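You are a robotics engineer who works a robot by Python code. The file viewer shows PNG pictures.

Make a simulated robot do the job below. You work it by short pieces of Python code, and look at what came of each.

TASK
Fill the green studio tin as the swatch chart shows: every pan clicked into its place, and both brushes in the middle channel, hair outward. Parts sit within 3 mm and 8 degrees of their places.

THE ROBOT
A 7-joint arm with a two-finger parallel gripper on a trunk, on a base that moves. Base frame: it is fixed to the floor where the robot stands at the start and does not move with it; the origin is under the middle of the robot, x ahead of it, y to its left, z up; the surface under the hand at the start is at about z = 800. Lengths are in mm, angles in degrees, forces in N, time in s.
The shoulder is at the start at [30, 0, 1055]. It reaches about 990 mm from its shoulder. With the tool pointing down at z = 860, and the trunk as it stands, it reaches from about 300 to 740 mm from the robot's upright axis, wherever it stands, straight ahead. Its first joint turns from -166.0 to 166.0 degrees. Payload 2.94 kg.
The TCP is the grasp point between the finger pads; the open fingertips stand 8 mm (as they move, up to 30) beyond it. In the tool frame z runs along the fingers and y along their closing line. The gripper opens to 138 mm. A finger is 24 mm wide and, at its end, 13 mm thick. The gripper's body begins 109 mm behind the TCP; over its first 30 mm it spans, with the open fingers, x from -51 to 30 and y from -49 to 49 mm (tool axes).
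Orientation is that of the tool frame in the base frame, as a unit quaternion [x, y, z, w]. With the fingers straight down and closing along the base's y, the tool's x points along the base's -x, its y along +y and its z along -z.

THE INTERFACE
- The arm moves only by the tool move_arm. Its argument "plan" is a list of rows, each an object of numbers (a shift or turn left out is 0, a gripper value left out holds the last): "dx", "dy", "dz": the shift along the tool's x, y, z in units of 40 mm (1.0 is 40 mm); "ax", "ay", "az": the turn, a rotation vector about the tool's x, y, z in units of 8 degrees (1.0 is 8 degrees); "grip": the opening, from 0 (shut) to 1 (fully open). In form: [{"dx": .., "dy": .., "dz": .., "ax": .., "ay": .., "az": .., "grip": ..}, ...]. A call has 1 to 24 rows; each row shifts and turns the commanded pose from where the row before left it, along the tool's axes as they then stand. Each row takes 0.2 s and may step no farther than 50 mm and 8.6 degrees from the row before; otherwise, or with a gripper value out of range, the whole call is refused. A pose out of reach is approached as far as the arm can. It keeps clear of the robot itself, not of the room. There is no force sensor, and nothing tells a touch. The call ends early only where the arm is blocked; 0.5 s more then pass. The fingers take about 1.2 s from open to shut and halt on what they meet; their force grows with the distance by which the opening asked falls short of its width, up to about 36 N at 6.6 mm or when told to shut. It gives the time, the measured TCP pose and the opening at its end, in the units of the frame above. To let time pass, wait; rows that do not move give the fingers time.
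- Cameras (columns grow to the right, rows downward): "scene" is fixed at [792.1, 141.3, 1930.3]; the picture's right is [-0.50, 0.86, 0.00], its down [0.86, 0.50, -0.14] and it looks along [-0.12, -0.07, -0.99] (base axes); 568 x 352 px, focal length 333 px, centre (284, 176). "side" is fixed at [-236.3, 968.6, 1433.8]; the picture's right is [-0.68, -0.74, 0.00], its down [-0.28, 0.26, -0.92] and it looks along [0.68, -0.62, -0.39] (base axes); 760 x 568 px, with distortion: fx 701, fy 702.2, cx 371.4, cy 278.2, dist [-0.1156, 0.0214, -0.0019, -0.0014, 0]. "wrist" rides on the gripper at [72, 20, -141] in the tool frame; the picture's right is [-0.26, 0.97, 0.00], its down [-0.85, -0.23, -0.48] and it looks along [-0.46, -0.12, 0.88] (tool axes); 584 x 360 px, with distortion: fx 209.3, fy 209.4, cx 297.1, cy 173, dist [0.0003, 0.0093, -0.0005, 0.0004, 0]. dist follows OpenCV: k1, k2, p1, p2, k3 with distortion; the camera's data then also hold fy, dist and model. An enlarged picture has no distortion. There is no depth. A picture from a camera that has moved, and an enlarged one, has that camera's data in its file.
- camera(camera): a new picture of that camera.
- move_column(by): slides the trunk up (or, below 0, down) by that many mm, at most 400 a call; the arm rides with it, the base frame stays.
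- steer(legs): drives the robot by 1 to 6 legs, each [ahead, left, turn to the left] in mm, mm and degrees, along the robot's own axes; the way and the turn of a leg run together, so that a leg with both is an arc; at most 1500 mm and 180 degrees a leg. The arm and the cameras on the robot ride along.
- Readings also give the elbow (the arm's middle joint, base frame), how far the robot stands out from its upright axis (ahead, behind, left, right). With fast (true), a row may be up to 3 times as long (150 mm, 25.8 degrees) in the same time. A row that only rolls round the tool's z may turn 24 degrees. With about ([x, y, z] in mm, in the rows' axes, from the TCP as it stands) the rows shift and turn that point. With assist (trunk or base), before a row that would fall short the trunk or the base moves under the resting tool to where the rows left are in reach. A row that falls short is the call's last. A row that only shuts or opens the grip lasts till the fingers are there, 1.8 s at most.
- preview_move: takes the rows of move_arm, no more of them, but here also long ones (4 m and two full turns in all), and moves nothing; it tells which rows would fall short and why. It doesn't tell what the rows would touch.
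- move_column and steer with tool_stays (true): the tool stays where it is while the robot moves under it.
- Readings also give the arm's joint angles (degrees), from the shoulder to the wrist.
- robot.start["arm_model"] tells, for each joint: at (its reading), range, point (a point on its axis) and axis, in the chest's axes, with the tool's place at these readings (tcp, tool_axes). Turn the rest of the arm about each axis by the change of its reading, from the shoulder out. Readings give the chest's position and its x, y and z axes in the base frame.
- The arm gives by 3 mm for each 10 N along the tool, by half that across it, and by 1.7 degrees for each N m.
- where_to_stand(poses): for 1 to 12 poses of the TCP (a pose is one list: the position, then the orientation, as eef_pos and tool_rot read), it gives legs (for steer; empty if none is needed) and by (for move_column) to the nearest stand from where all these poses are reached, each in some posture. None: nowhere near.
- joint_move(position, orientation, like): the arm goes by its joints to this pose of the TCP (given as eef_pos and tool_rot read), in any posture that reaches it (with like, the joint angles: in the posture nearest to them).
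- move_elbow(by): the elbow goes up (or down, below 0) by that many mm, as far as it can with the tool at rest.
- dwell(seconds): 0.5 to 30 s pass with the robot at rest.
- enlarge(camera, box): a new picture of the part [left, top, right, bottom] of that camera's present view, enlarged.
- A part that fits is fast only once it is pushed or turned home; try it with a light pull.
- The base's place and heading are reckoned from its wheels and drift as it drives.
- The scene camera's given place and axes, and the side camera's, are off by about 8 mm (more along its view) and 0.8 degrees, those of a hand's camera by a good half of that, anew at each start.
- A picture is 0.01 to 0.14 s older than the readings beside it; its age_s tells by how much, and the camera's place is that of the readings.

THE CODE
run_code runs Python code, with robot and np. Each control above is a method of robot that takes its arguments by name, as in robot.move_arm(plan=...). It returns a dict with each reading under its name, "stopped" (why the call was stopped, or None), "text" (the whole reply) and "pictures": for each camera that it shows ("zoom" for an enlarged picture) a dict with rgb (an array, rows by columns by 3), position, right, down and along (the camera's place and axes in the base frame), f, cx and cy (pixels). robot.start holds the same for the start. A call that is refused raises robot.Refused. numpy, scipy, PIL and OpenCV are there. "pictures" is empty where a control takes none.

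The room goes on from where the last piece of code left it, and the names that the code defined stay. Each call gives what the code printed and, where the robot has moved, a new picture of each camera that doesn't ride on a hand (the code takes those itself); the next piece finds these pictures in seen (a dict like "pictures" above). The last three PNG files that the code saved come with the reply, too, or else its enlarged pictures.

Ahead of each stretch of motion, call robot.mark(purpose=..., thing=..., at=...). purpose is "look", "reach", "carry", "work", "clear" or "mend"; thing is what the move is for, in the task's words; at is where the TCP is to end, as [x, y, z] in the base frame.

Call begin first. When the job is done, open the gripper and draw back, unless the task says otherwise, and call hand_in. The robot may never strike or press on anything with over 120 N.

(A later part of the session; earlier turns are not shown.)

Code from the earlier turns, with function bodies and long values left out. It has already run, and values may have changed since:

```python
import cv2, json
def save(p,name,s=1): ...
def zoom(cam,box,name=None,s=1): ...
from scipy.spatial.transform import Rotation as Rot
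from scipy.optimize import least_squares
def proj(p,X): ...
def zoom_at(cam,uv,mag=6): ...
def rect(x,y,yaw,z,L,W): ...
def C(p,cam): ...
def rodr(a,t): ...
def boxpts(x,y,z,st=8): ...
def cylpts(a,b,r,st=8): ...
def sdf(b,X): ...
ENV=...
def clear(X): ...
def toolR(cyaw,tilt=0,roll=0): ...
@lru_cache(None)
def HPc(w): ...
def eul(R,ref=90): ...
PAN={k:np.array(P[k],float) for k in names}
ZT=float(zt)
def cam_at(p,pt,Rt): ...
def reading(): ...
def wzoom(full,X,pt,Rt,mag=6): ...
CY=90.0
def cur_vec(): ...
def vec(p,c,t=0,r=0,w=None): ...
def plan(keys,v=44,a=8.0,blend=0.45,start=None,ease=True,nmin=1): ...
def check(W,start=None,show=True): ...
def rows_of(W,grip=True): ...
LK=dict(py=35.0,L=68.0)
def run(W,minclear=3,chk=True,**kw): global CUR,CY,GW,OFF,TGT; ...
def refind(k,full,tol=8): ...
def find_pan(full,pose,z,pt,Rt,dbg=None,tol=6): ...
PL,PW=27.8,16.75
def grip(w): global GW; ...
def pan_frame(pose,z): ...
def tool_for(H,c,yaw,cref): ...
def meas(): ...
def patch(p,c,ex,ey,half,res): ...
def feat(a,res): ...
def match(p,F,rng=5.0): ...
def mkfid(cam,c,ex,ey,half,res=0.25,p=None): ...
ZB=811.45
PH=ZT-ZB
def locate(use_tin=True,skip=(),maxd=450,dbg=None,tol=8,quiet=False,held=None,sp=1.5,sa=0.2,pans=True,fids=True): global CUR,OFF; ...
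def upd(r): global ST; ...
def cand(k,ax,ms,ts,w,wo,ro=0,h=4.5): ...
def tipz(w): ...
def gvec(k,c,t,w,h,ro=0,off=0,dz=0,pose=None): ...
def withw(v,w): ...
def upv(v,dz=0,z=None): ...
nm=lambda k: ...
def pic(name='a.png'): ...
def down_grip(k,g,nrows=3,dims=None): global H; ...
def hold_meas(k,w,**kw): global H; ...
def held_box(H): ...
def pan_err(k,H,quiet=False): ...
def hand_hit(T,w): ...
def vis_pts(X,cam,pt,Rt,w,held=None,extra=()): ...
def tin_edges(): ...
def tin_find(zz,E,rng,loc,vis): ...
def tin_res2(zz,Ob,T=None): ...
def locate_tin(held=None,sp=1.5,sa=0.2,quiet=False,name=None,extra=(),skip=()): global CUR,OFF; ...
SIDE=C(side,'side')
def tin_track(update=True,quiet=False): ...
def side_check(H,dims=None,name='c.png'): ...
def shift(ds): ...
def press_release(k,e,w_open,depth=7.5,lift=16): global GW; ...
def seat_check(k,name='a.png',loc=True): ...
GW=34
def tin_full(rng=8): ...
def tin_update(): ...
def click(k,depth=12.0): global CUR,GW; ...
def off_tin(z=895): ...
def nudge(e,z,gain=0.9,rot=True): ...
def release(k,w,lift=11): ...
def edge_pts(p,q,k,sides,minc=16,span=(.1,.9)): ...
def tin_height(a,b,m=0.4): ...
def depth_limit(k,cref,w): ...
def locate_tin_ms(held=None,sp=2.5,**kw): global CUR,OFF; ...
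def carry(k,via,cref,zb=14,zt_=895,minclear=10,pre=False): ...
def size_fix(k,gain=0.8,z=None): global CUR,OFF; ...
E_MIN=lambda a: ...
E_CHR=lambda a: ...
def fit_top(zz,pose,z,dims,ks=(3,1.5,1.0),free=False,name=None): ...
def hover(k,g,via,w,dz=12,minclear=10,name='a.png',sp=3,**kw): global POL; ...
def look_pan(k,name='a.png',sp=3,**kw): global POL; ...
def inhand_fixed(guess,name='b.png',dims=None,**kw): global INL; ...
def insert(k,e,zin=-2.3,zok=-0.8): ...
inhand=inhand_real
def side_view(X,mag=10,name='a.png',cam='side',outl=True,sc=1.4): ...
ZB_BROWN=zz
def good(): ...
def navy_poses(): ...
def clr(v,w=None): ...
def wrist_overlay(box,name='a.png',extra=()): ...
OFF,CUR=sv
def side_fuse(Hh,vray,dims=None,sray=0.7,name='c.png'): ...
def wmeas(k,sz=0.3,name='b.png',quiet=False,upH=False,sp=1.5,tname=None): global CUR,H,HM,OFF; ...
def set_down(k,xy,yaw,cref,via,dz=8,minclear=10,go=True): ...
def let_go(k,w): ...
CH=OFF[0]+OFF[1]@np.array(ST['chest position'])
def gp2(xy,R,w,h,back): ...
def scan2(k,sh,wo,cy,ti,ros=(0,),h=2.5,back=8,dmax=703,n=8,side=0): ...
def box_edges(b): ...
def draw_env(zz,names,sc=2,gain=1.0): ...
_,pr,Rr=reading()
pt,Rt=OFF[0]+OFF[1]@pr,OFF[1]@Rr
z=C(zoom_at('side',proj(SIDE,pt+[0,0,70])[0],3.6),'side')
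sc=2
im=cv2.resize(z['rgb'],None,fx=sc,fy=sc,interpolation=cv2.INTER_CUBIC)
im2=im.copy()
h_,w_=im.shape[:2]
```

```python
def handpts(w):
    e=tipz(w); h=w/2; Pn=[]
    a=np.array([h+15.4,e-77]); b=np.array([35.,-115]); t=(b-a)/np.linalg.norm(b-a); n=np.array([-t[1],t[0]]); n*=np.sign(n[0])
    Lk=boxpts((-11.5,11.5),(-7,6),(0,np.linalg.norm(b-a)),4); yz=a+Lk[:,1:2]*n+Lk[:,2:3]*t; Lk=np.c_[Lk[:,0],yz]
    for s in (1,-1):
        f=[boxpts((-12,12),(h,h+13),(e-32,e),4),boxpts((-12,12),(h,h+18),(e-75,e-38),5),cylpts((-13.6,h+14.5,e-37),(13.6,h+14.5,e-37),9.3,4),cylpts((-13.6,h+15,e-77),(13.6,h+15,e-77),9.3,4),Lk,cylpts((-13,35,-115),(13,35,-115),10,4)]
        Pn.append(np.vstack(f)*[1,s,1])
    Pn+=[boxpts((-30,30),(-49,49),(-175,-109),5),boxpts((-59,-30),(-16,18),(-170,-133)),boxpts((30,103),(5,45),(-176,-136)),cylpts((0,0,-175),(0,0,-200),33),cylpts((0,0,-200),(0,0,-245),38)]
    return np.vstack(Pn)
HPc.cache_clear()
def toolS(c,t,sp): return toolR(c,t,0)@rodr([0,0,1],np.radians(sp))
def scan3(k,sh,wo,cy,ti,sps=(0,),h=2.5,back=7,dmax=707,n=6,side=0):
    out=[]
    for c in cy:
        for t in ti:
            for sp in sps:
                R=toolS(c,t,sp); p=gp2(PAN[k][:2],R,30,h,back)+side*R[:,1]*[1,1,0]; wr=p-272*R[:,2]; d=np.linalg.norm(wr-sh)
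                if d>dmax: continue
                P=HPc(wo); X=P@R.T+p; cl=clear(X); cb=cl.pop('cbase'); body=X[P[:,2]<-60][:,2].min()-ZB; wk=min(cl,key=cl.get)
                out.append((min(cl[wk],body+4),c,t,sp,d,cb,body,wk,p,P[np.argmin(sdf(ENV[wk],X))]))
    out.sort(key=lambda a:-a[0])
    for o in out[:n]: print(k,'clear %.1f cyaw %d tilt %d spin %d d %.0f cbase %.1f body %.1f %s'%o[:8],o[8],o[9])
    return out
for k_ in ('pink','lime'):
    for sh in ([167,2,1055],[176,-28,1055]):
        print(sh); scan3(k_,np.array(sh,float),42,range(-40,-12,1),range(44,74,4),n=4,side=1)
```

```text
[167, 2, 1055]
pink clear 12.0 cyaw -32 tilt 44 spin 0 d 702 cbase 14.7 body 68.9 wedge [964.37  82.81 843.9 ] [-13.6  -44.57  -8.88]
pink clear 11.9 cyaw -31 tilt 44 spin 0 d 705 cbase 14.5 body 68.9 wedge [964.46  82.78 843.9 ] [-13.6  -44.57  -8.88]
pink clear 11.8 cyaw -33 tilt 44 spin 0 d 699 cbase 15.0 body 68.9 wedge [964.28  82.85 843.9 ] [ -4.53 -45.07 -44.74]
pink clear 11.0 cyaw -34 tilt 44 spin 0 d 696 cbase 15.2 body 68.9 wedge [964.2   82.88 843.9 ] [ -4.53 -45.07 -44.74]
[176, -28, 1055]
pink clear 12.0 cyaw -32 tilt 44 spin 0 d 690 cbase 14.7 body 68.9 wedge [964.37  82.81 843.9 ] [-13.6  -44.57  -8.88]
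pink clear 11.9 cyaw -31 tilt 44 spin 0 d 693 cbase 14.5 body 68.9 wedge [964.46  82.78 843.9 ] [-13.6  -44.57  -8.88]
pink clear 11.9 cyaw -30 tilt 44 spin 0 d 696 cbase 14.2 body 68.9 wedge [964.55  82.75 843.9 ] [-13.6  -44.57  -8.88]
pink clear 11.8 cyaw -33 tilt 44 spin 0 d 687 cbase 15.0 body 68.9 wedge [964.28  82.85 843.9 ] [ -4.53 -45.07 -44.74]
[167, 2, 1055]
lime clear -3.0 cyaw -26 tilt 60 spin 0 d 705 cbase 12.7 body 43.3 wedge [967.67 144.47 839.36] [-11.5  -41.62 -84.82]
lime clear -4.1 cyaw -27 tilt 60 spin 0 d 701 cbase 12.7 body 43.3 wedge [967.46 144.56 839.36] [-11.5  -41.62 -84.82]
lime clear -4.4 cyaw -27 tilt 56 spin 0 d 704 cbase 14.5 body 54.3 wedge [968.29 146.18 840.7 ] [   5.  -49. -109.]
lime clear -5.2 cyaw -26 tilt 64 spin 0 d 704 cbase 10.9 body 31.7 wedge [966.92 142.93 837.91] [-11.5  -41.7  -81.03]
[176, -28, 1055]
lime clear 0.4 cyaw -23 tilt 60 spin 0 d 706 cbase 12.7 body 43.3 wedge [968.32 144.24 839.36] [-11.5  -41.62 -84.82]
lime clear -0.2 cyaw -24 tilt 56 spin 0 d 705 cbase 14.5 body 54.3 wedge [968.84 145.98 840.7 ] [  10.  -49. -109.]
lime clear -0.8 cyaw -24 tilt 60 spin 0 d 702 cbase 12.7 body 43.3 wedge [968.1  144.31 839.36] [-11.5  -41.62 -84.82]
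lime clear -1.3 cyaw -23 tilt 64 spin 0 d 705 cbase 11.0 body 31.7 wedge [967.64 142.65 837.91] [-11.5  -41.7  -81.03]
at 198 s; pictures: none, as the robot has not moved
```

```python
k='pink'; PC,PT=-32,45
def pink_g(h=2.8,back=2.0,side=0.5):
    R=toolR(PC,PT); return vec(gp2(PAN[k][:2],R,30,h,back)+side*R[:,1],PC,PT)
g=pink_g(); f_=np.array([np.cos(np.radians(PC+90)),np.sin(np.radians(PC+90)),0]); print(g,clr(g,43))
pre=g.copy(); pre[:3]+=[-8,-34,18]
via=[off_tin(),vec([680,-95,900],-12,14),vec([850,-115,897],-25,33),vec([935,-35,878],-32,45)]
v2=[v.copy() for v in via]; v2[1][6]=43
W=np.vstack([upv(cur_vec(),9),upv(cur_vec(),20),plan(v2+[pre],start=upv(cur_vec(),20))]); c=check(W)
print(robot.preview_move(plan=rows_of(W))['text'])
g_=g.copy(); g_[6]=43; W2=np.vstack([W,plan([g_],start=W[-1])]); check(W2); print(robot.preview_move(plan=rows_of(W2))['text'])
for w_ in W2[8:]: print(np.round(w_),clr(w_))
```

```text
[961.02  78.4  843.98 -32.    45.     0.      nan] {'chart': 24.7, 'cbase': 11.6, 'wallB': 44.2, 'wedge': 8.3, 'wedge2': 18.7}
check rows 17 {'chart': 20.6, 'cbase': 18.0, 'wallB': 52.9, 'wallR': 46.9, 'wedge': 23.0, 'wedge2': 30.4} low 819.7 ik 0.0 d 331..696 q [  6.  73. -13.  37.  61.  65.  89.]
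every row is in reach
check rows 18 {'chart': 16.9, 'cbase': 11.6, 'wallB': 44.2, 'wallR': 46.9, 'wedge': 8.3, 'wedge2': 18.7} low 814.2 ik 0.0 d 331..699 q [  4.  75. -13.  34.  61.  62.  91.]
every row is in reach
[ 733. -101.  899.  -16.   20.    0.   43.] {}
[ 776. -106.  898.  -19.   25.    0.   43.] {}
[ 818. -107.  897.  -23.   30.    0.   43.] {}
[860. -98. 893. -26.  35.   0.  43.] {}
[894. -73. 887. -29.  39.   0.  43.] {'cbase': 65.2}
[922. -42. 880. -31.  43.   0.  43.] {'chart': 67.4, 'cbase': 38.6}
[941.  -5. 872. -32.  45.   0.  43.] {'chart': 46.9, 'cbase': 27.0, 'wallB': 66.0, 'wedge': 53.3, 'wedge2': 60.0}
[949.  28. 865. -32.  45.   0.  43.] {'chart': 29.5, 'cbase': 20.5, 'wallB': 56.9, 'wedge': 33.3, 'wedge2': 37.7}
[953.  44. 862. -32.  45.   0.  43.] {'chart': 20.6, 'cbase': 18.0, 'wallB': 52.9, 'wedge': 23.0, 'wedge2': 30.4}
[961.  78. 844. -32.  45.   0.  43.] {'chart': 24.7, 'cbase': 11.6, 'wallB': 44.2, 'wedge': 8.3, 'wedge2': 18.7}
at 198 s; pictures: scene, side
```

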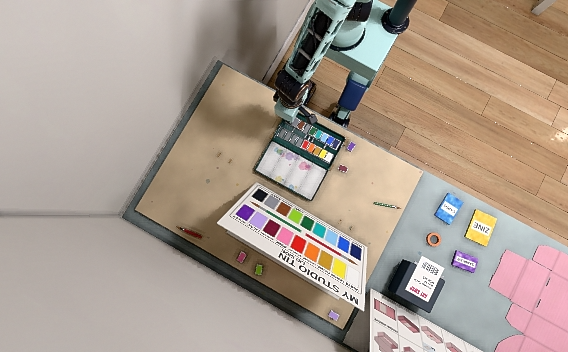

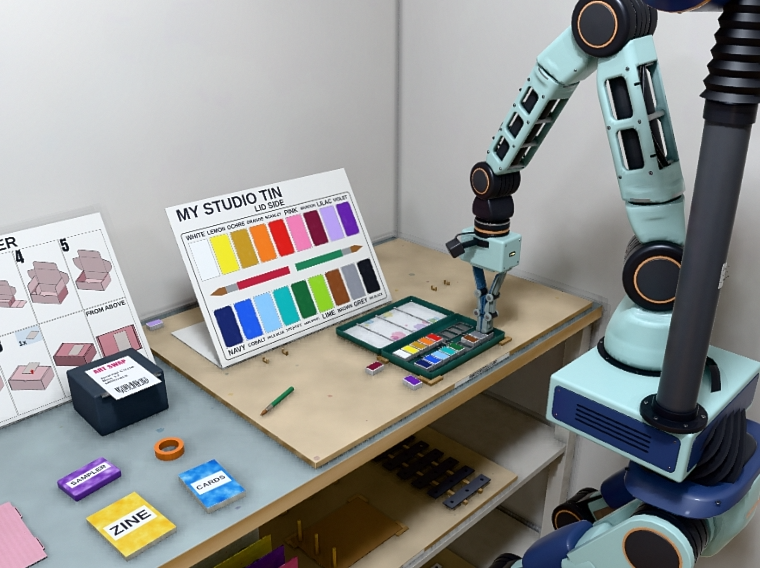

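```python
robot.mark(purpose='reach',thing=nm(k),at=list(g[:3]))
run(W,minclear=15); full=locate(use_tin=False,sp=4,tol=14); save(full,'a.png',2)
```

```text
check rows 17 {'chart': 20.6, 'cbase': 18.0, 'wallB': 52.9, 'wallR': 46.9, 'wedge': 23.0, 'wedge2': 30.4} low 819.7 ik 0.0 d 331..696 q [  6.  73. -13.  37.  61.  65.  89.]
t=202.3 [953.6, 44.7, 867.0] w 42.7 q [  6  72 -12  38  60  65  89] 
  reading-target [-0.58 -3.61  0.62 -0.08 -0.41  0.22]
  located [955.71  44.13 865.14] [-31.99  45.03  -0.01] shift [ 2.69 -0.26  3.16] sd [0.47 1.56 1.93] ['lime'] fid 0 tin [] rms 0.17
at 202 s; pictures: scene, side, a.png
```

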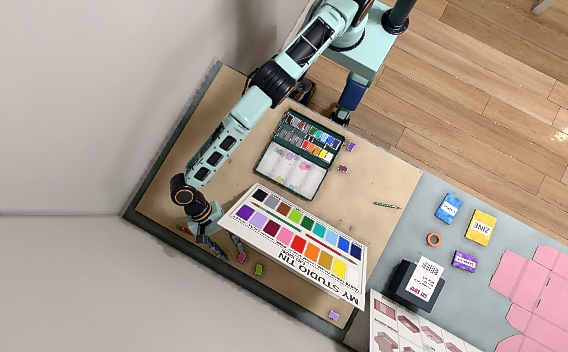

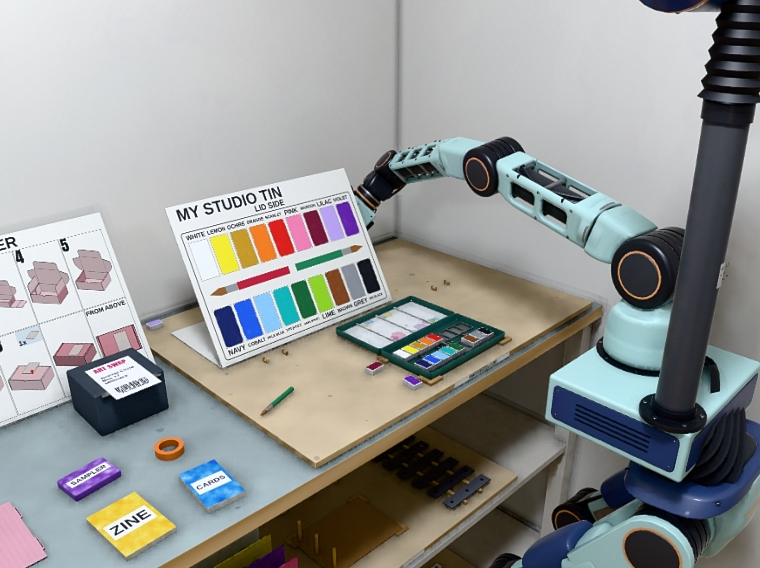

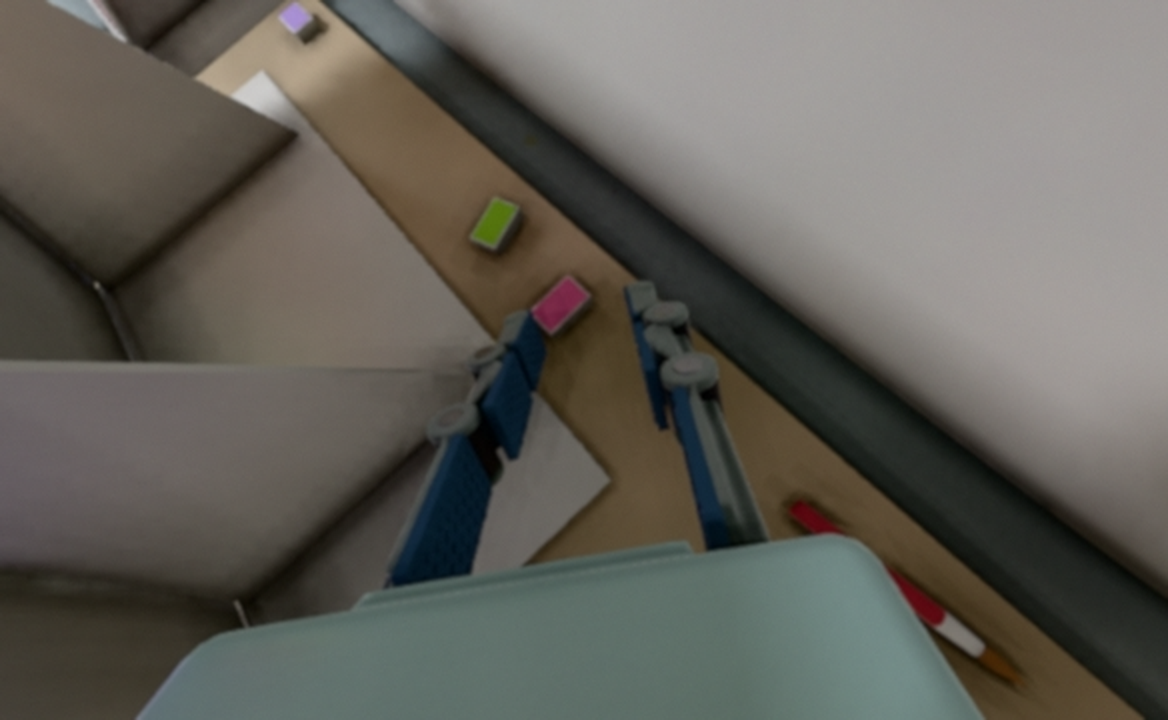

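```python
def locate_on(keys,sp=4,sa=0.25,pts=(),quiet=False):
    """pose from given free pans (no visibility test) and extra (world point, picture, uv) matches"""
    global OFF,CUR
    full,pr,Rr=reading(); pt,Rt=OFF[0]+OFF[1]@pr,OFF[1]@Rr; full=cam_at(full,pt,Rt); obs=[]
    for k_ in keys:
        f=find_pan(full,PAN[k_],ZT,pt,Rt,None,14)
        if f: obs.append((k_,rect(*PAN[k_],ZT,PL,PW))+f)
    def pose_of(x): return pt+x[:3],Rot.from_rotvec(np.radians(x[3:])).as_matrix()@Rt
    def f(x):
        a,b=pose_of(x); r=[x[:3]/sp,x[3:]/sa]
        for k_,M,zz,q in obs:
            e=proj(cam_at(zz,a,b),M)-q; m=e.mean(0); sc=zz['f']/np.linalg.norm(M[0]-zz['position']); r+=[m/(0.3*sc+.15),(e-m).ravel()/(0.15*sc+.3)]
        for X,zz,uv in pts: r.append((proj(cam_at(zz,a,b),X)[0]-uv)/(0.4*zz['f']/np.linalg.norm(X-zz['position'])+.2))
        return np.concatenate(r)
    sl=least_squares(f,np.zeros(6),loss='soft_l1'); a,b=pose_of(sl.x); Ro=b@Rr.T; OFF=(a-Ro@pr,Ro); CUR=(a,b)
    if not quiet: print('  located',a,eul(b,CY),'shift',sl.x[:3],'sd',np.sqrt(np.diag(np.linalg.inv(sl.jac.T@sl.jac)))[:3],[o[0] for o in obs])
    return cam_at(full,a,b)
full=locate_on(['pink','lime','lilac'])
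for k_ in ('pink','lime','lilac'): refind(k_,full)
V_PINK=full; CUR_PINK=CUR
ZP=cam_at(zoom('wrist',[0,20,400,330]),*CUR); save(draw_env(ZP,['chart','cbase','wedge'],2,1.6),'a.png')
ZP2=cam_at(zoom('wrist',[170,150,330,260]),*CUR); save(draw_env(ZP2,['chart','cbase','wedge'],2,1.8),'b.png')
```

```text
located [956.28  43.4  865.3 ] [-31.77  45.21   0.11] shift [ 0.56 -0.74  0.17] sd [0.34 0.52 0.98] ['pink', 'lime', 'lilac']
pink seen [966.19  87.76   1.26  27.92  16.85] diff [-0.11 -0.02 -0.04]
lime seen [972.5  156.57  19.71  27.78  16.73] diff [ 0.01 -0.04  0.09]
lilac seen [974.04 434.28  89.88  27.36  16.27] diff [ 0.03  0.01 -0.14]
at 202 s; pictures: a.png, b.png
```

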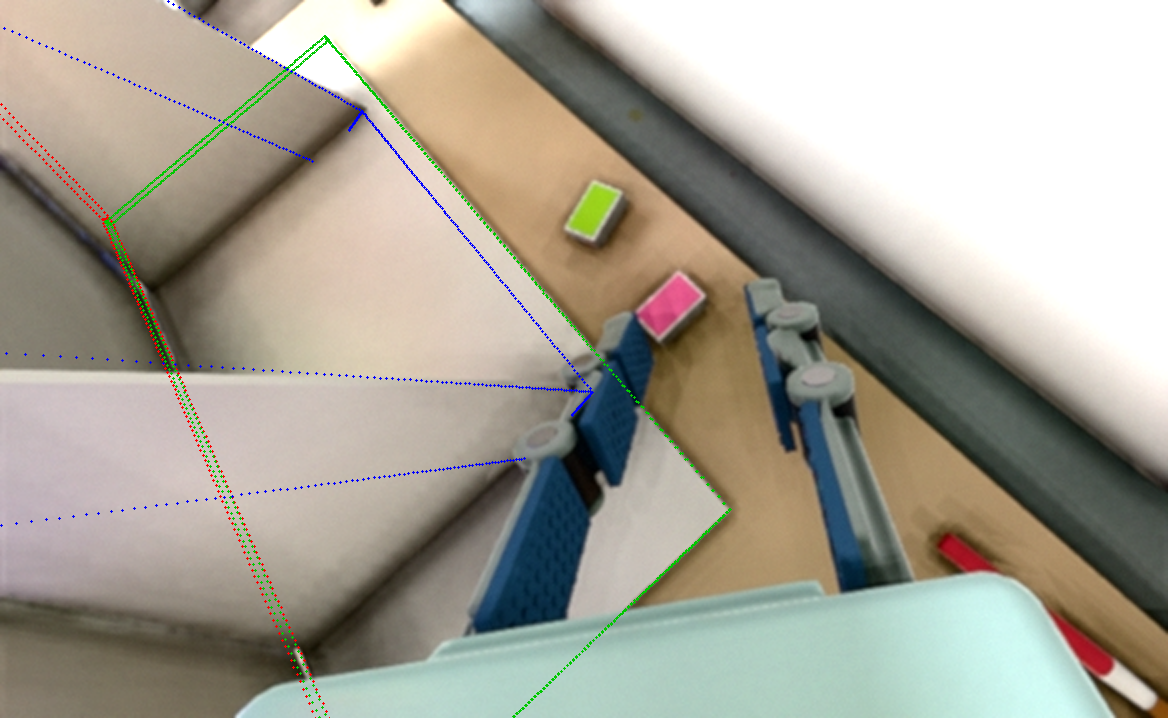

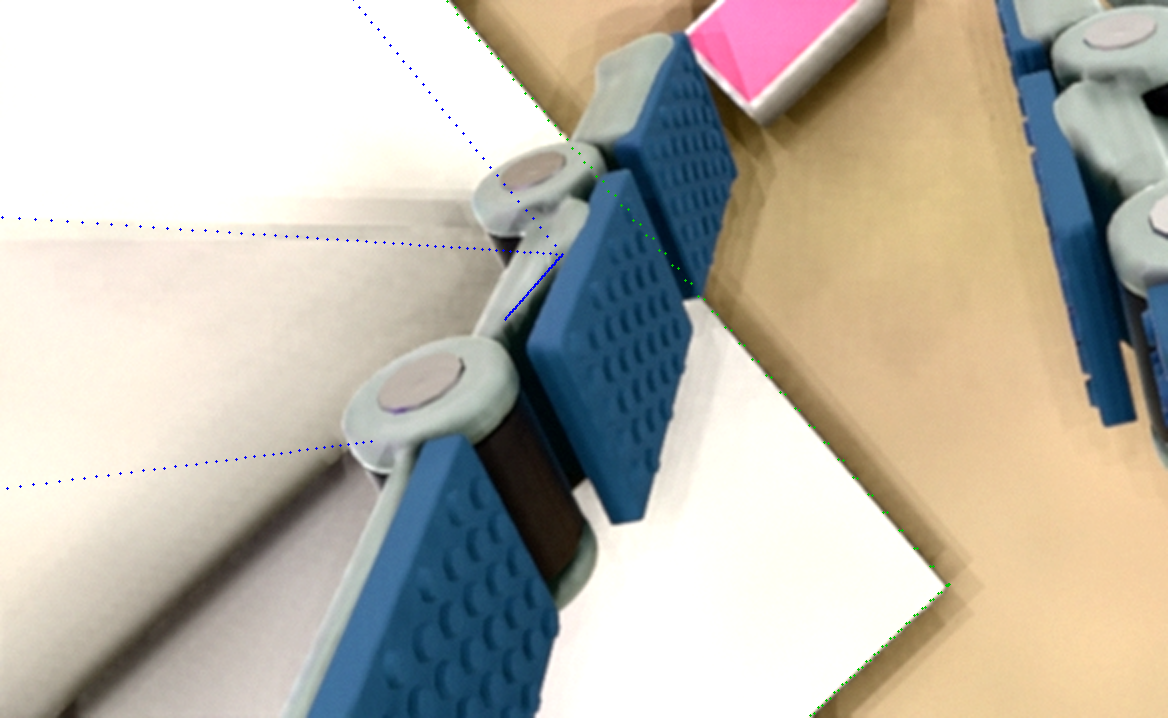

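```python
b=ENV.pop('wedge'); b2=ENV.pop('wedge2'); WEDGE_OLD=(b,b2)
for n_,y_ in (('ribR',89.),('ribL',341.)):
    ENV[n_]=(np.array([b[0][0],y_,b[0][2]]),b[1],np.array([b[2][0],2.2,b[2][2]])); ENV[n_+'2']=(np.array([b2[0][0],y_,b2[0][2]]),b2[1],np.array([b2[2][0],2.2,b2[2][2]]))
for PC,PT in ((-32,45),(-31,45),(-31,43),(-33,43)):
    g=pink_g(3.0,0.5,0.5); print(PC,PT,g[:3],clr(g,43),np.linalg.norm(g[:3]-272*toolR(PC,PT)[:,2]-[167,2,1055]))
PC,PT=-31.8,45.2
g=pink_g(3.0,0.5,0.5); g[3:6]=cur_vec()[3:6]; m=upv(g,11); m[:3]+=-4*f_+[1.5,0,0]; m[6]=g[6]=43
W=plan([m],v=22); check(W); print(np.round(W,1))
```

```text
-32 45 [960.23  77.12 844.18] {'chart': 23.9, 'cbase': 11.0, 'wallB': 45.0, 'ribR': 7.6, 'ribR2': 19.1} 697.1270581773806
-31 45 [960.41  77.02 844.18] {'chart': 25.0, 'cbase': 10.8, 'wallB': 45.0, 'ribR': 7.6, 'ribR2': 19.8} 700.3867865978467
-31 43 [960.95  77.92 844.61] {'chart': 23.9, 'cbase': 11.0, 'wallB': 44.6, 'ribR': 8.3, 'ribR2': 19.9} 703.4293297945754
-33 43 [960.61  78.11 844.61] {'chart': 19.2, 'cbase': 11.4, 'wallB': 44.8, 'ribR': 8.3, 'ribR2': 18.4} 697.216684667858
check rows 2 {'chart': 15.6, 'cbase': 15.9, 'wallB': 45.8, 'ribR': 9.9, 'ribR2': 20.6} low 825.3 ik 0.0 d 695..696 q [  4.  73. -11.  37.  60.  63.  90.]
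[[957.9  58.5 860.2 -31.8  45.2   0.1  43. ]
 [959.6  73.6 855.1 -31.8  45.2   0.1  43. ]]
at 202 s; pictures: none, as the robot has not moved
```

```python
m[0]+=1.0; W=plan([m],v=16); run(W,minclear=8); full=locate_on(['pink','lime','lilac'],sp=2); refind(k,full); print(cur_vec()-m, clr(cur_vec()))
save(wzoom(full,np.r_[PAN[k][:2],ZT],*CUR,4),'a.png',2)
```

```text
check rows 4 {'chart': 15.9, 'cbase': 16.7, 'wallB': 44.8, 'ribR': 10.8, 'ribR2': 21.5} low 825.3 ik 0.0 d 696..696 q [  4.  73. -11.  36.  60.  63.  90.]
t=203.5 [959.3, 76.4, 851.9] w 42.7 q [  4  73 -11  38  60  62  90] 
  reading-target [-0.76 -0.1  -3.39  0.01 -0.08  0.1 ]
  located [960.98  74.83 851.36] [-31.78  45.26   0.14] shift [ 0.39  1.21 -3.78] sd [0.28 0.4  0.8 ] ['pink', 'lime', 'lilac']
pink seen [966.26  87.79   1.33  27.93  16.86] diff [-0.04  0.01  0.03]
[ 0.39  1.21 -3.78 -0.01  0.04  0.02  0.  ] {'chart': 21.3, 'cbase': 15.0, 'wallB': 44.3, 'ribR': 10.0, 'ribR2': 21.2}
at 203 s; pictures: scene, side, a.png
```

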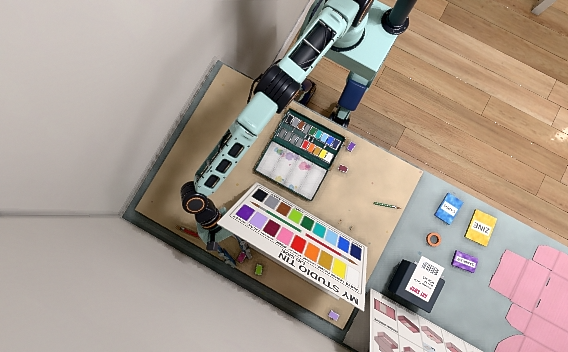

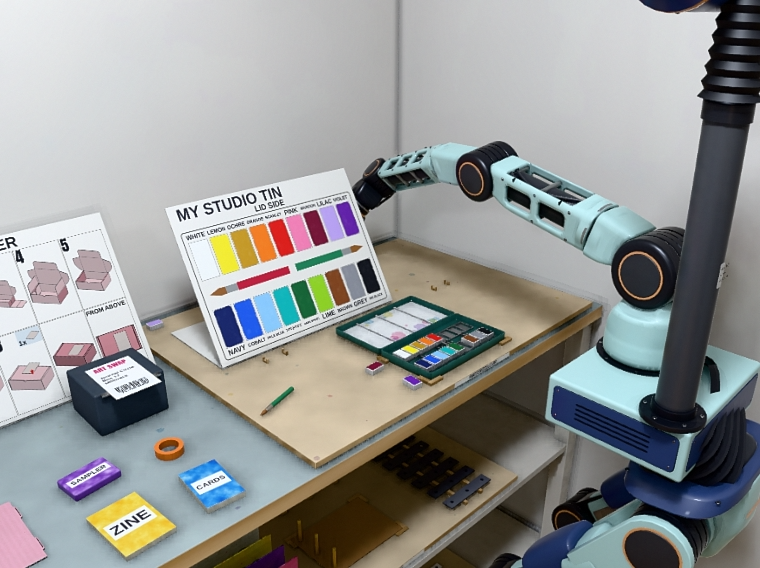

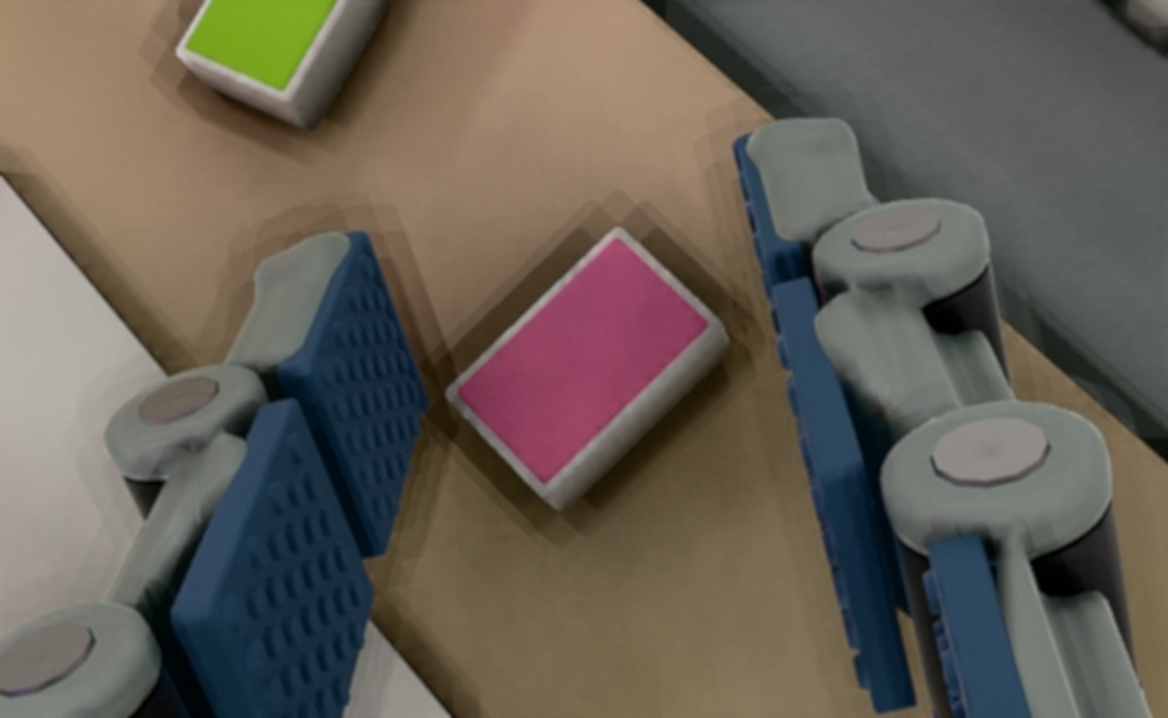

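```python
g=pink_g(3.8,0.5,0.3); g[3:6]=cur_vec()[3:6]; g[6]=GW; c0=cur_vec()
run(np.array([c0+(g-c0)*a for a in (.5,.87,1)]),chk=False); full=locate_on(['pink','lime','lilac'],sp=1.5); print(cur_vec()-g)
if np.abs(cur_vec()-g)[:3].max()<2.2:
    grip(0); full=locate_on(['lime','lilac'],sp=1)
save(wzoom(full,np.r_[PAN[k][:2],ZT],*CUR,5),'a.png',2)
```

```text
t=204.2 [957.1, 79.2, 846.2] w 42.7 q [  4  72 -11  39  60  61  89] 
  reading-target [ 1.61  1.2   1.42  0.11  0.03 -0.19]
  located [959.74  77.92 845.06] [-31.83  45.31   0.17] shift [-0.3   0.8   0.12] sd [0.27 0.37 0.69] ['pink', 'lime', 'lilac']
[-0.3   0.8   0.12 -0.05  0.06  0.04  0.  ]
t=205.2 [957.2, 79.3, 846.3] w 35.5 q [  4  72 -11  39  60  61  89] 
  located [959.77  77.99 845.28] [-31.82  45.34   0.13] shift [-0.13 -0.06  0.11] sd [0.37 0.5  0.71] ['lime', 'lilac']
at 205 s; pictures: scene, side, a.png
```

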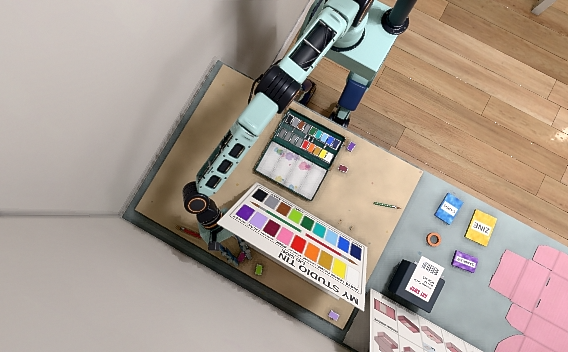

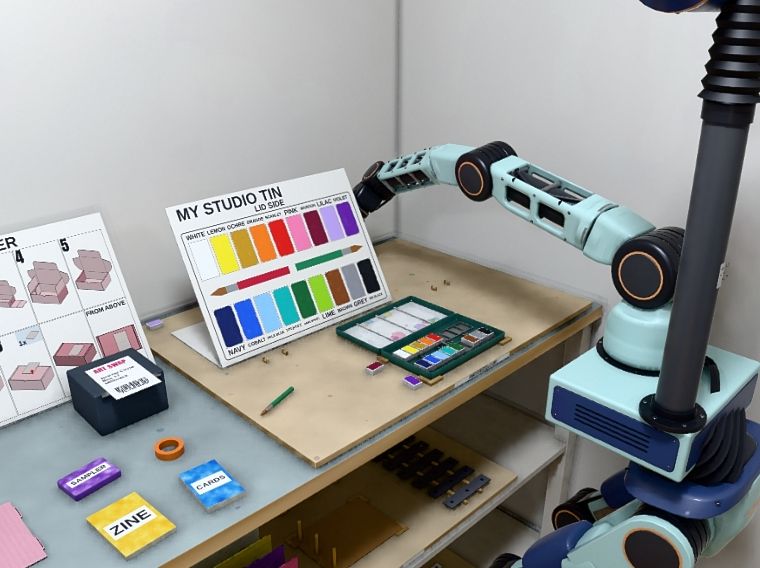

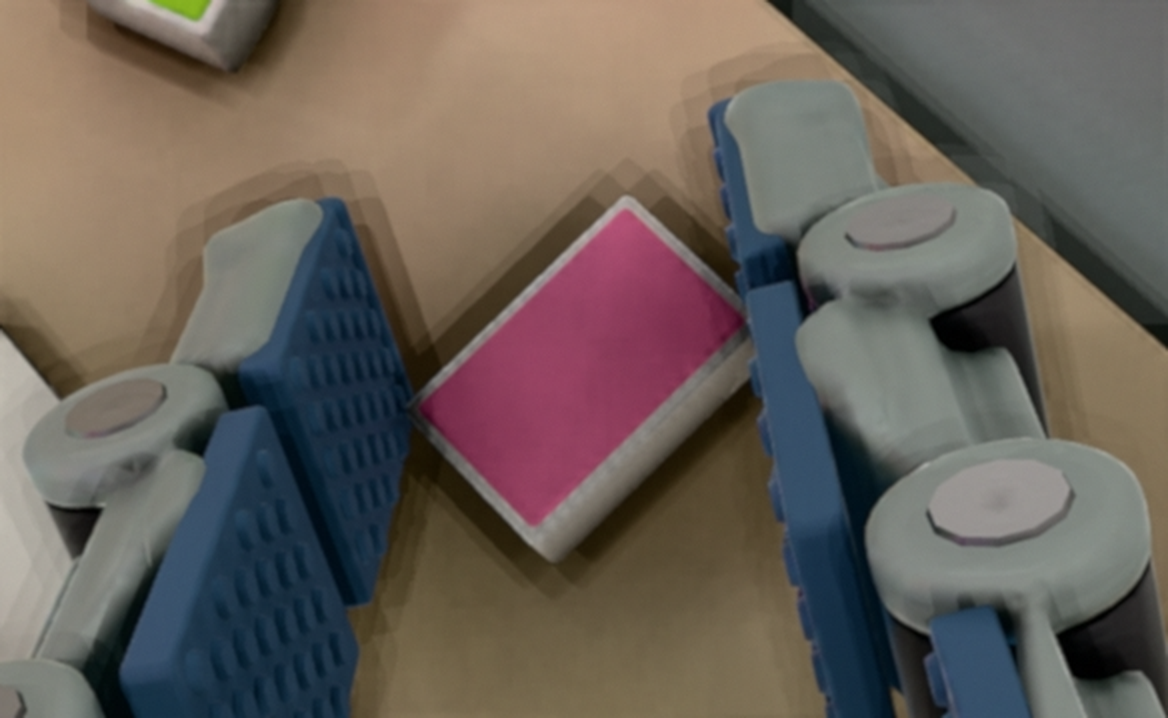

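```python
zz=wzoom(full,np.r_[PAN[k][:2],ZT],*CUR); p_=fit_top(zz,PAN[k],ZT,np.array([PL,PW]),free=True)
c,Rp=pan_frame(p_,ZT); H=(CUR[1].T@(c-CUR[0]),CUR[1].T@Rp); PAN.pop(k); print(H[0])
c0=cur_vec()
def at_(x,y,dz,c=None,t=None):
    v=c0.copy(); v[:3]=[x,y,c0[2]+dz]; v[6]=np.nan
    if c is not None: v[3]=c
    if t is not None: v[4]=t
    return v
via=[at_(960,68,9),at_(953,12,18),at_(920,-50,28),at_(820,-78,34),at_(690,-84,34)]
tg=tool_for(H,np.r_[625,-80,ZT],0,-33); W=plan(via+[upv(tg,26),upv(tg,8)]); print(tg); c=check(W); print(robot.preview_move(plan=rows_of(W))['text'])
if c>6: set_down(k,[625,-80],0,-33,via,minclear=6,go=False); save(cam_at(reading()[0],*CUR),'a.png',1.6)
```

```text
fit [965.99  88.     1.18  27.83  16.81] inl [21 21 21 21]
[-8.12  0.06 24.59]
[618.58 -89.88 845.28 -33.    45.34   0.13    nan]
check rows 12 {'chart': 18.8, 'cbase': 26.4, 'wallR': 43.2, 'ribR': 32.4, 'ribR2': 45.0} low 822.6 ik 0.0 d 430..698 q [ 27.  34. -11. 117.  66.  59.  35.]
every row is in reach
check rows 12 {'chart': 18.8, 'cbase': 26.4, 'wallR': 43.2, 'ribR': 32.4, 'ribR2': 45.0} low 822.6 ik 0.0 d 430..698 q [ 27.  34. -11. 117.  66.  59.  35.]
t=208.1 [616.2, -88.0, 854.3] w 35.1 q [ 25  34 -14 118  67  59  33] 
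  reading-target [-2.36  0.37 -0.59  0.02 -0.01  0.01]
  located [615.28 -90.88 853.45] [-32.79  45.29   0.07] shift [-3.3  -1.01  0.17] sd [0.13 0.09 0.09] ['maroon', 'violet', 'lemon', 'cobalt', 'scarlet', 'dgreen', 'grey', 'orange', 'turq', 'ochre', 'pblue', 'brown', 'navy', 'black'] fid 6 tin [6] rms 0.83
  pan bottom corners above the board [8.15 8.15 8.17 8.17]
at 208 s; pictures: scene, side, a.png
```

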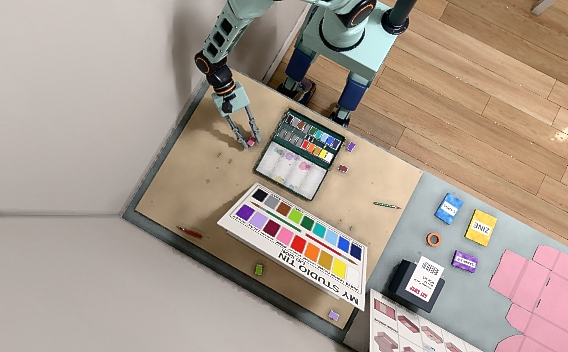

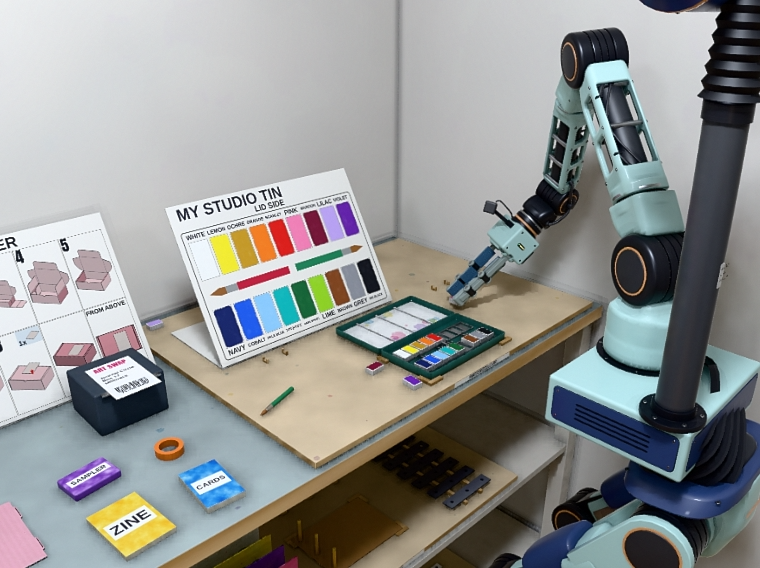

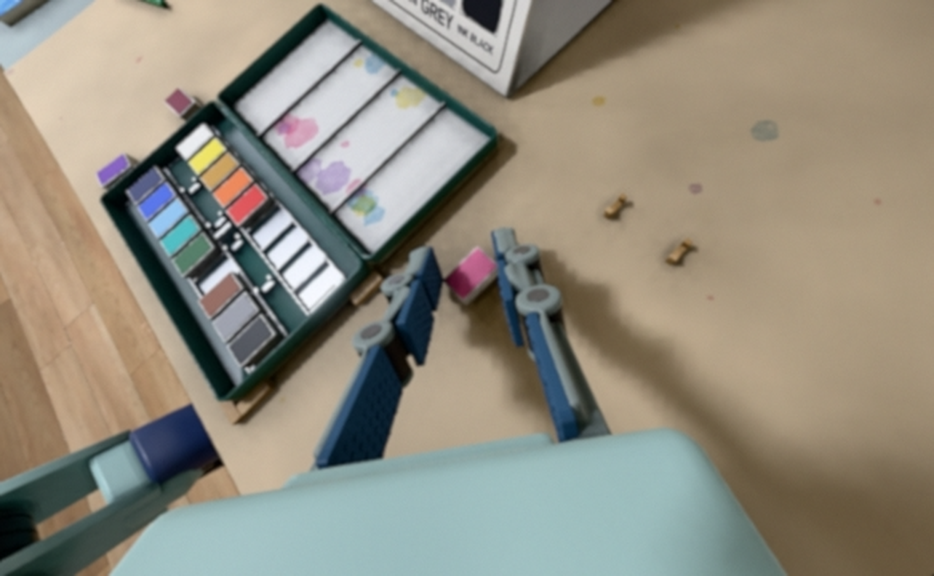

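```python
Hn=inhand(H,sz=0.3,sa=2,flat=False,name='b.png'); H=Hn
P_=rect(0,0,0,0,30,19)@H[1].T+H[0]-PH*H[1][:,2]; zb=(P_@CUR[1].T+CUR[0])[:,2]-ZB; print(zb)
d=-(zb.min()-0.1); c0=cur_vec(); run(np.array([upv(c0,d*.55),upv(c0,d*.9),upv(c0,d)]),chk=False)
locate(use_tin=True,held=held_box(H),sp=1.5); zb=(P_@CUR[1].T+CUR[0])[:,2]-ZB; print(zb); assert zb.min()<2.5
robot.mark(purpose='reach',thing=nm(k)+' (end grip)',at=list(CUR[0]))
let_go(k,50); print(PAN[k])
g=gvec(k,PAN[k][2],25,30,4.4,off=0); A=upv(g,6); A[6]=50
W=plan([A]); run(W); full=look_pan(k,sp=2,name='a.png')
```

```text
in hand [-8.1   0.07 24.59] change [0.03 0.   0.01 0.7  0.14 0.12] inliers [18, 16, 21]
[8.24 8.31 8.1  8.03]
t=209.1 [615.1, -86.7, 848.0] w 35.6 q [ 25  35 -13 118  68  59  32] 
  reading-target [-1.36  2.53 -0.14  0.15 -0.04 -0.2 ]
  located [614.46 -89.32 845.46] [-32.7   45.24  -0.  ] shift [-0.82  1.56 -0.06] sd [0.13 0.1  0.09] ['maroon', 'violet', 'lemon', 'cobalt', 'scarlet', 'dgreen', 'grey', 'orange', 'turq', 'ochre', 'pblue', 'brown', 'navy', 'black'] fid 5 tin [6] rms 0.83
[0.24 0.29 0.11 0.05]
t=209.7 [615.0, -86.7, 848.0] w 50.1 q [ 25  35 -13 118  68  59  32] 
[620.88 -79.46   0.32]
check rows 7 {'wallR': 44.5} low 816.0 ik 0.0 d 430..498 q [ 10.  35. -18. 103.  37.  62.  40.]
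t=211.5 [621.6, -82.7, 855.5] w 50.1 q [ 11  35 -17 103  37  62  41] 
  reading-target [ 3.64 -0.39 -0.01 -0.2   0.26 -0.03]
  located [622.61 -86.46 854.39] [ 0.12 25.1   0.01] shift [ 1.7  -1.86  0.24] sd [0.22 0.21 0.58] ['pink'] fid 3 tin [] rms 0.84
pink seen [620.79 -79.37   0.67  27.22  16.36] diff [-0.09  0.09  0.34]
at 211 s; pictures: scene, side, b.png, a.png
```

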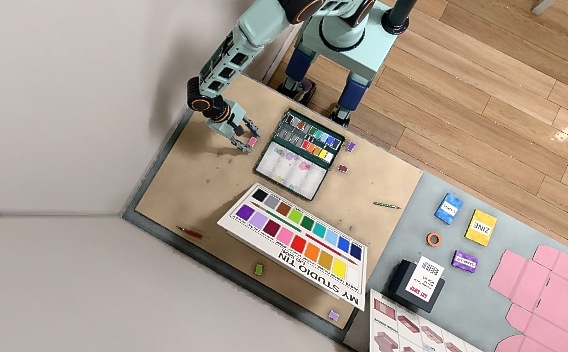

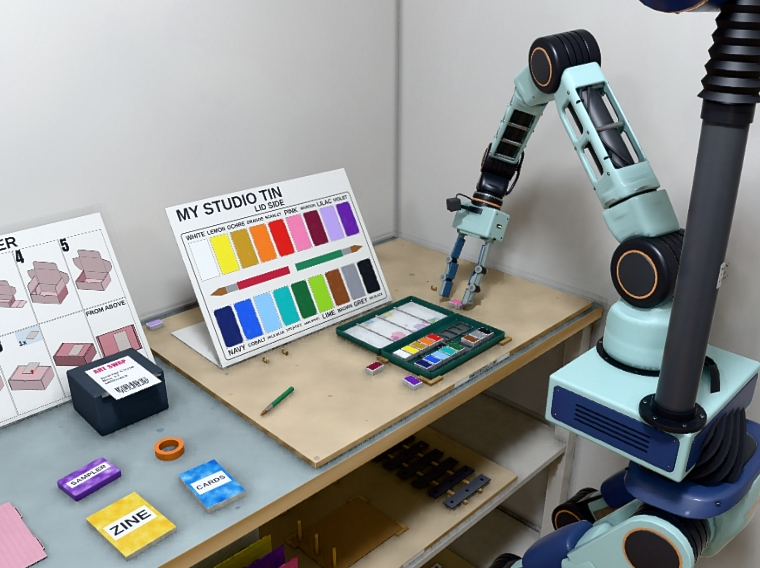

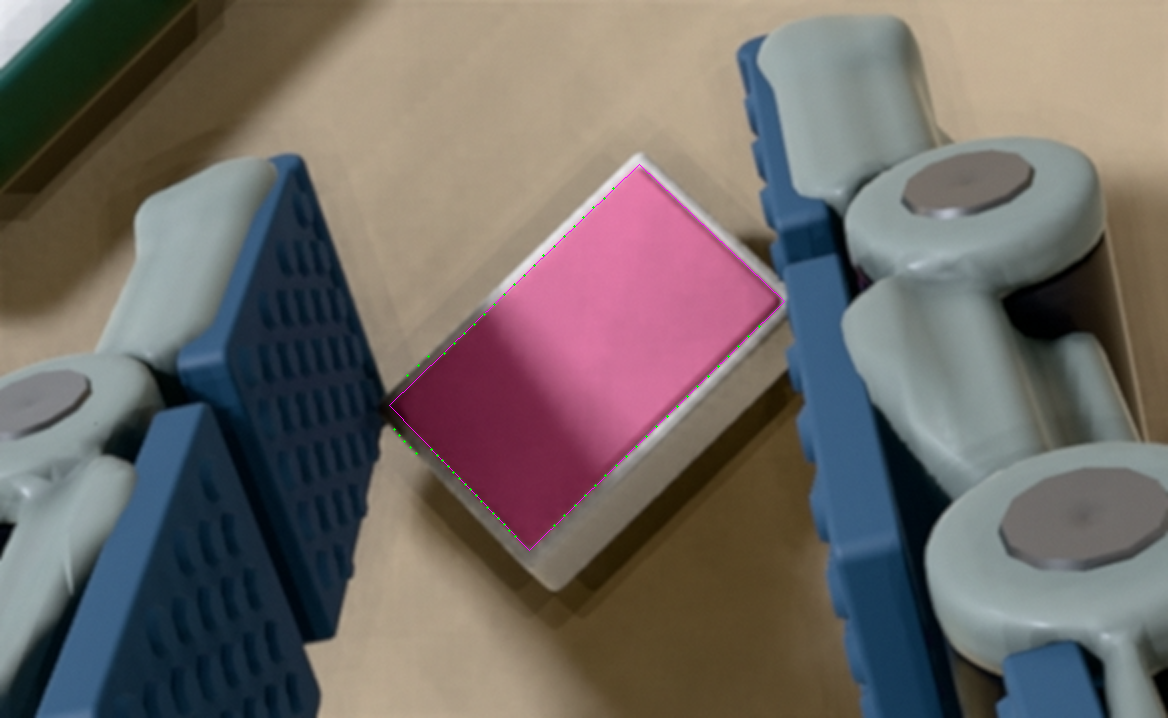

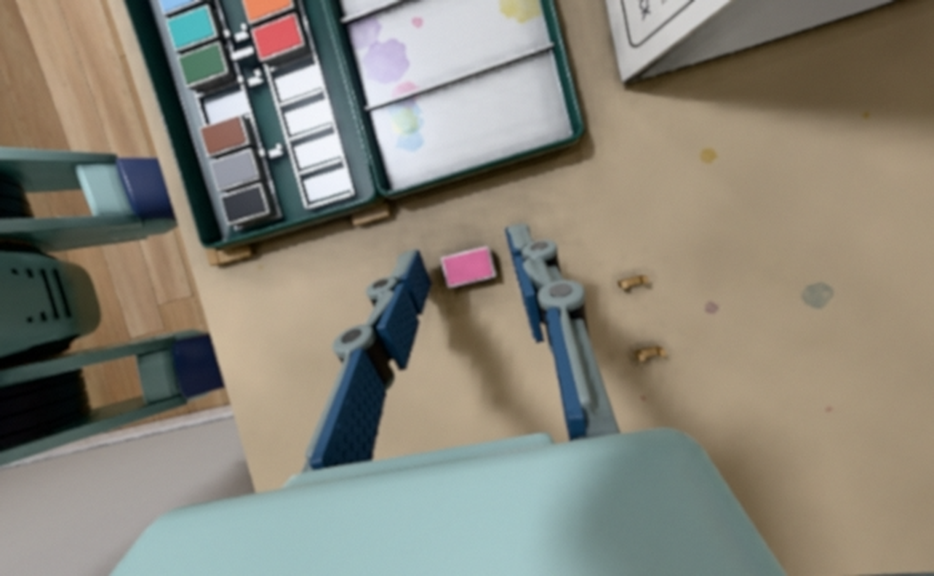

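```python
full=locate(use_tin=True,sp=2,skip=[k]); PAN[k]=fit_top(wzoom(full,np.r_[PAN[k][:2],ZT],*CUR),PAN[k],ZT,np.array([PL,PW]),free=True)
g=gvec(k,PAN[k][2],25,30,4.6,off=0); down_grip(k,g); H=hold_meas(k,30,use_tin=True); dl=depth_limit(k,1,30); HM=H; good(); assert dl>1.5 and abs(ST['opening']-30)<1
e=carry(k,[upv(cur_vec(),32)],1,zt_=890)
```

```text
located [622.85 -86.3  855.15] [-0.06 25.27  0.18] shift [0.24 0.16 0.76] sd [0.22 0.15 0.11] ['scarlet', 'dgreen', 'grey', 'brown', 'black'] fid 3 tin [9] rms 0.81
  fit [621.07 -79.34   0.35  27.97  16.91] inl [21 21 21 21]
t=212.3 [621.0, -81.9, 849.0] w 50.1 q [ 11  36 -17 103  38  61  40] 
  reading-target [-0.42 -1.54 -0.16 -0.16  0.05  0.13]
t=213.1 [621.1, -82.0, 849.1] w 29.9 q [ 11  36 -17 103  38  61  40] 
  located [621.37 -84.36 847.9 ] [-0.19 25.36  0.22] shift [ 0.14  0.02 -0.55] sd [0.2  0.14 0.11] ['scarlet', 'dgreen', 'grey', 'brown', 'black'] fid 3 tin [9] rms 0.83
  in hand [-6.4   0.04 25.03] change [ 0.05  0.04 -0.33 -0.02  0.19 -0.02] inliers [21, 0, 21]
  pan top z 822.54, lowest tip 3.8 above the pan bottom
  fingertips allow 2.5 mm (obstacle height 5.5)
check rows 6 {} low 828.6 ik 0.0 d 386..498 q [ -2.  20. -13. 125.  41.  49.  47.]
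t=214.8 [540.3, 58.5, 872.3] w 29.9 q [ -2  19 -12 126  40  48  47] 
  reading-target [-1.31  1.74  2.52  0.15  0.28 -0.3 ]
  starts [(168, [0.0, 0.0, 0.0]), (163, [0.0, -0.0, -0.0]), (160, [0.0, -0.0, -0.0]), (116, [0.1, -0.1, 0.1])]
  vs dead reckoning [-1.23  1.87  2.44]
  tin moved [-0.    0.33 -0.01] 110
  in hand [-6.36  0.08 24.92] change [ 0.04  0.04 -0.11 -0.02  0.06  0.02] inliers [21, 2, 21]
  located [539.69  57.32 871.59] [ 1.63 25.34 -0.15] shift [-0.04  0.31  0.11] sd [0.25 0.22 0.38] seated 7 edges x/y 62 3 mad 0.13
  side: along wrist ray 1.53 sens 0.83 inl 20/20 [15  0  5  0]
  >> pink bottom rel. well [-1.25  1.81 15.75  0.13 -0.09  0.05]
at 215 s; pictures: scene, side, b.png, c.png
```

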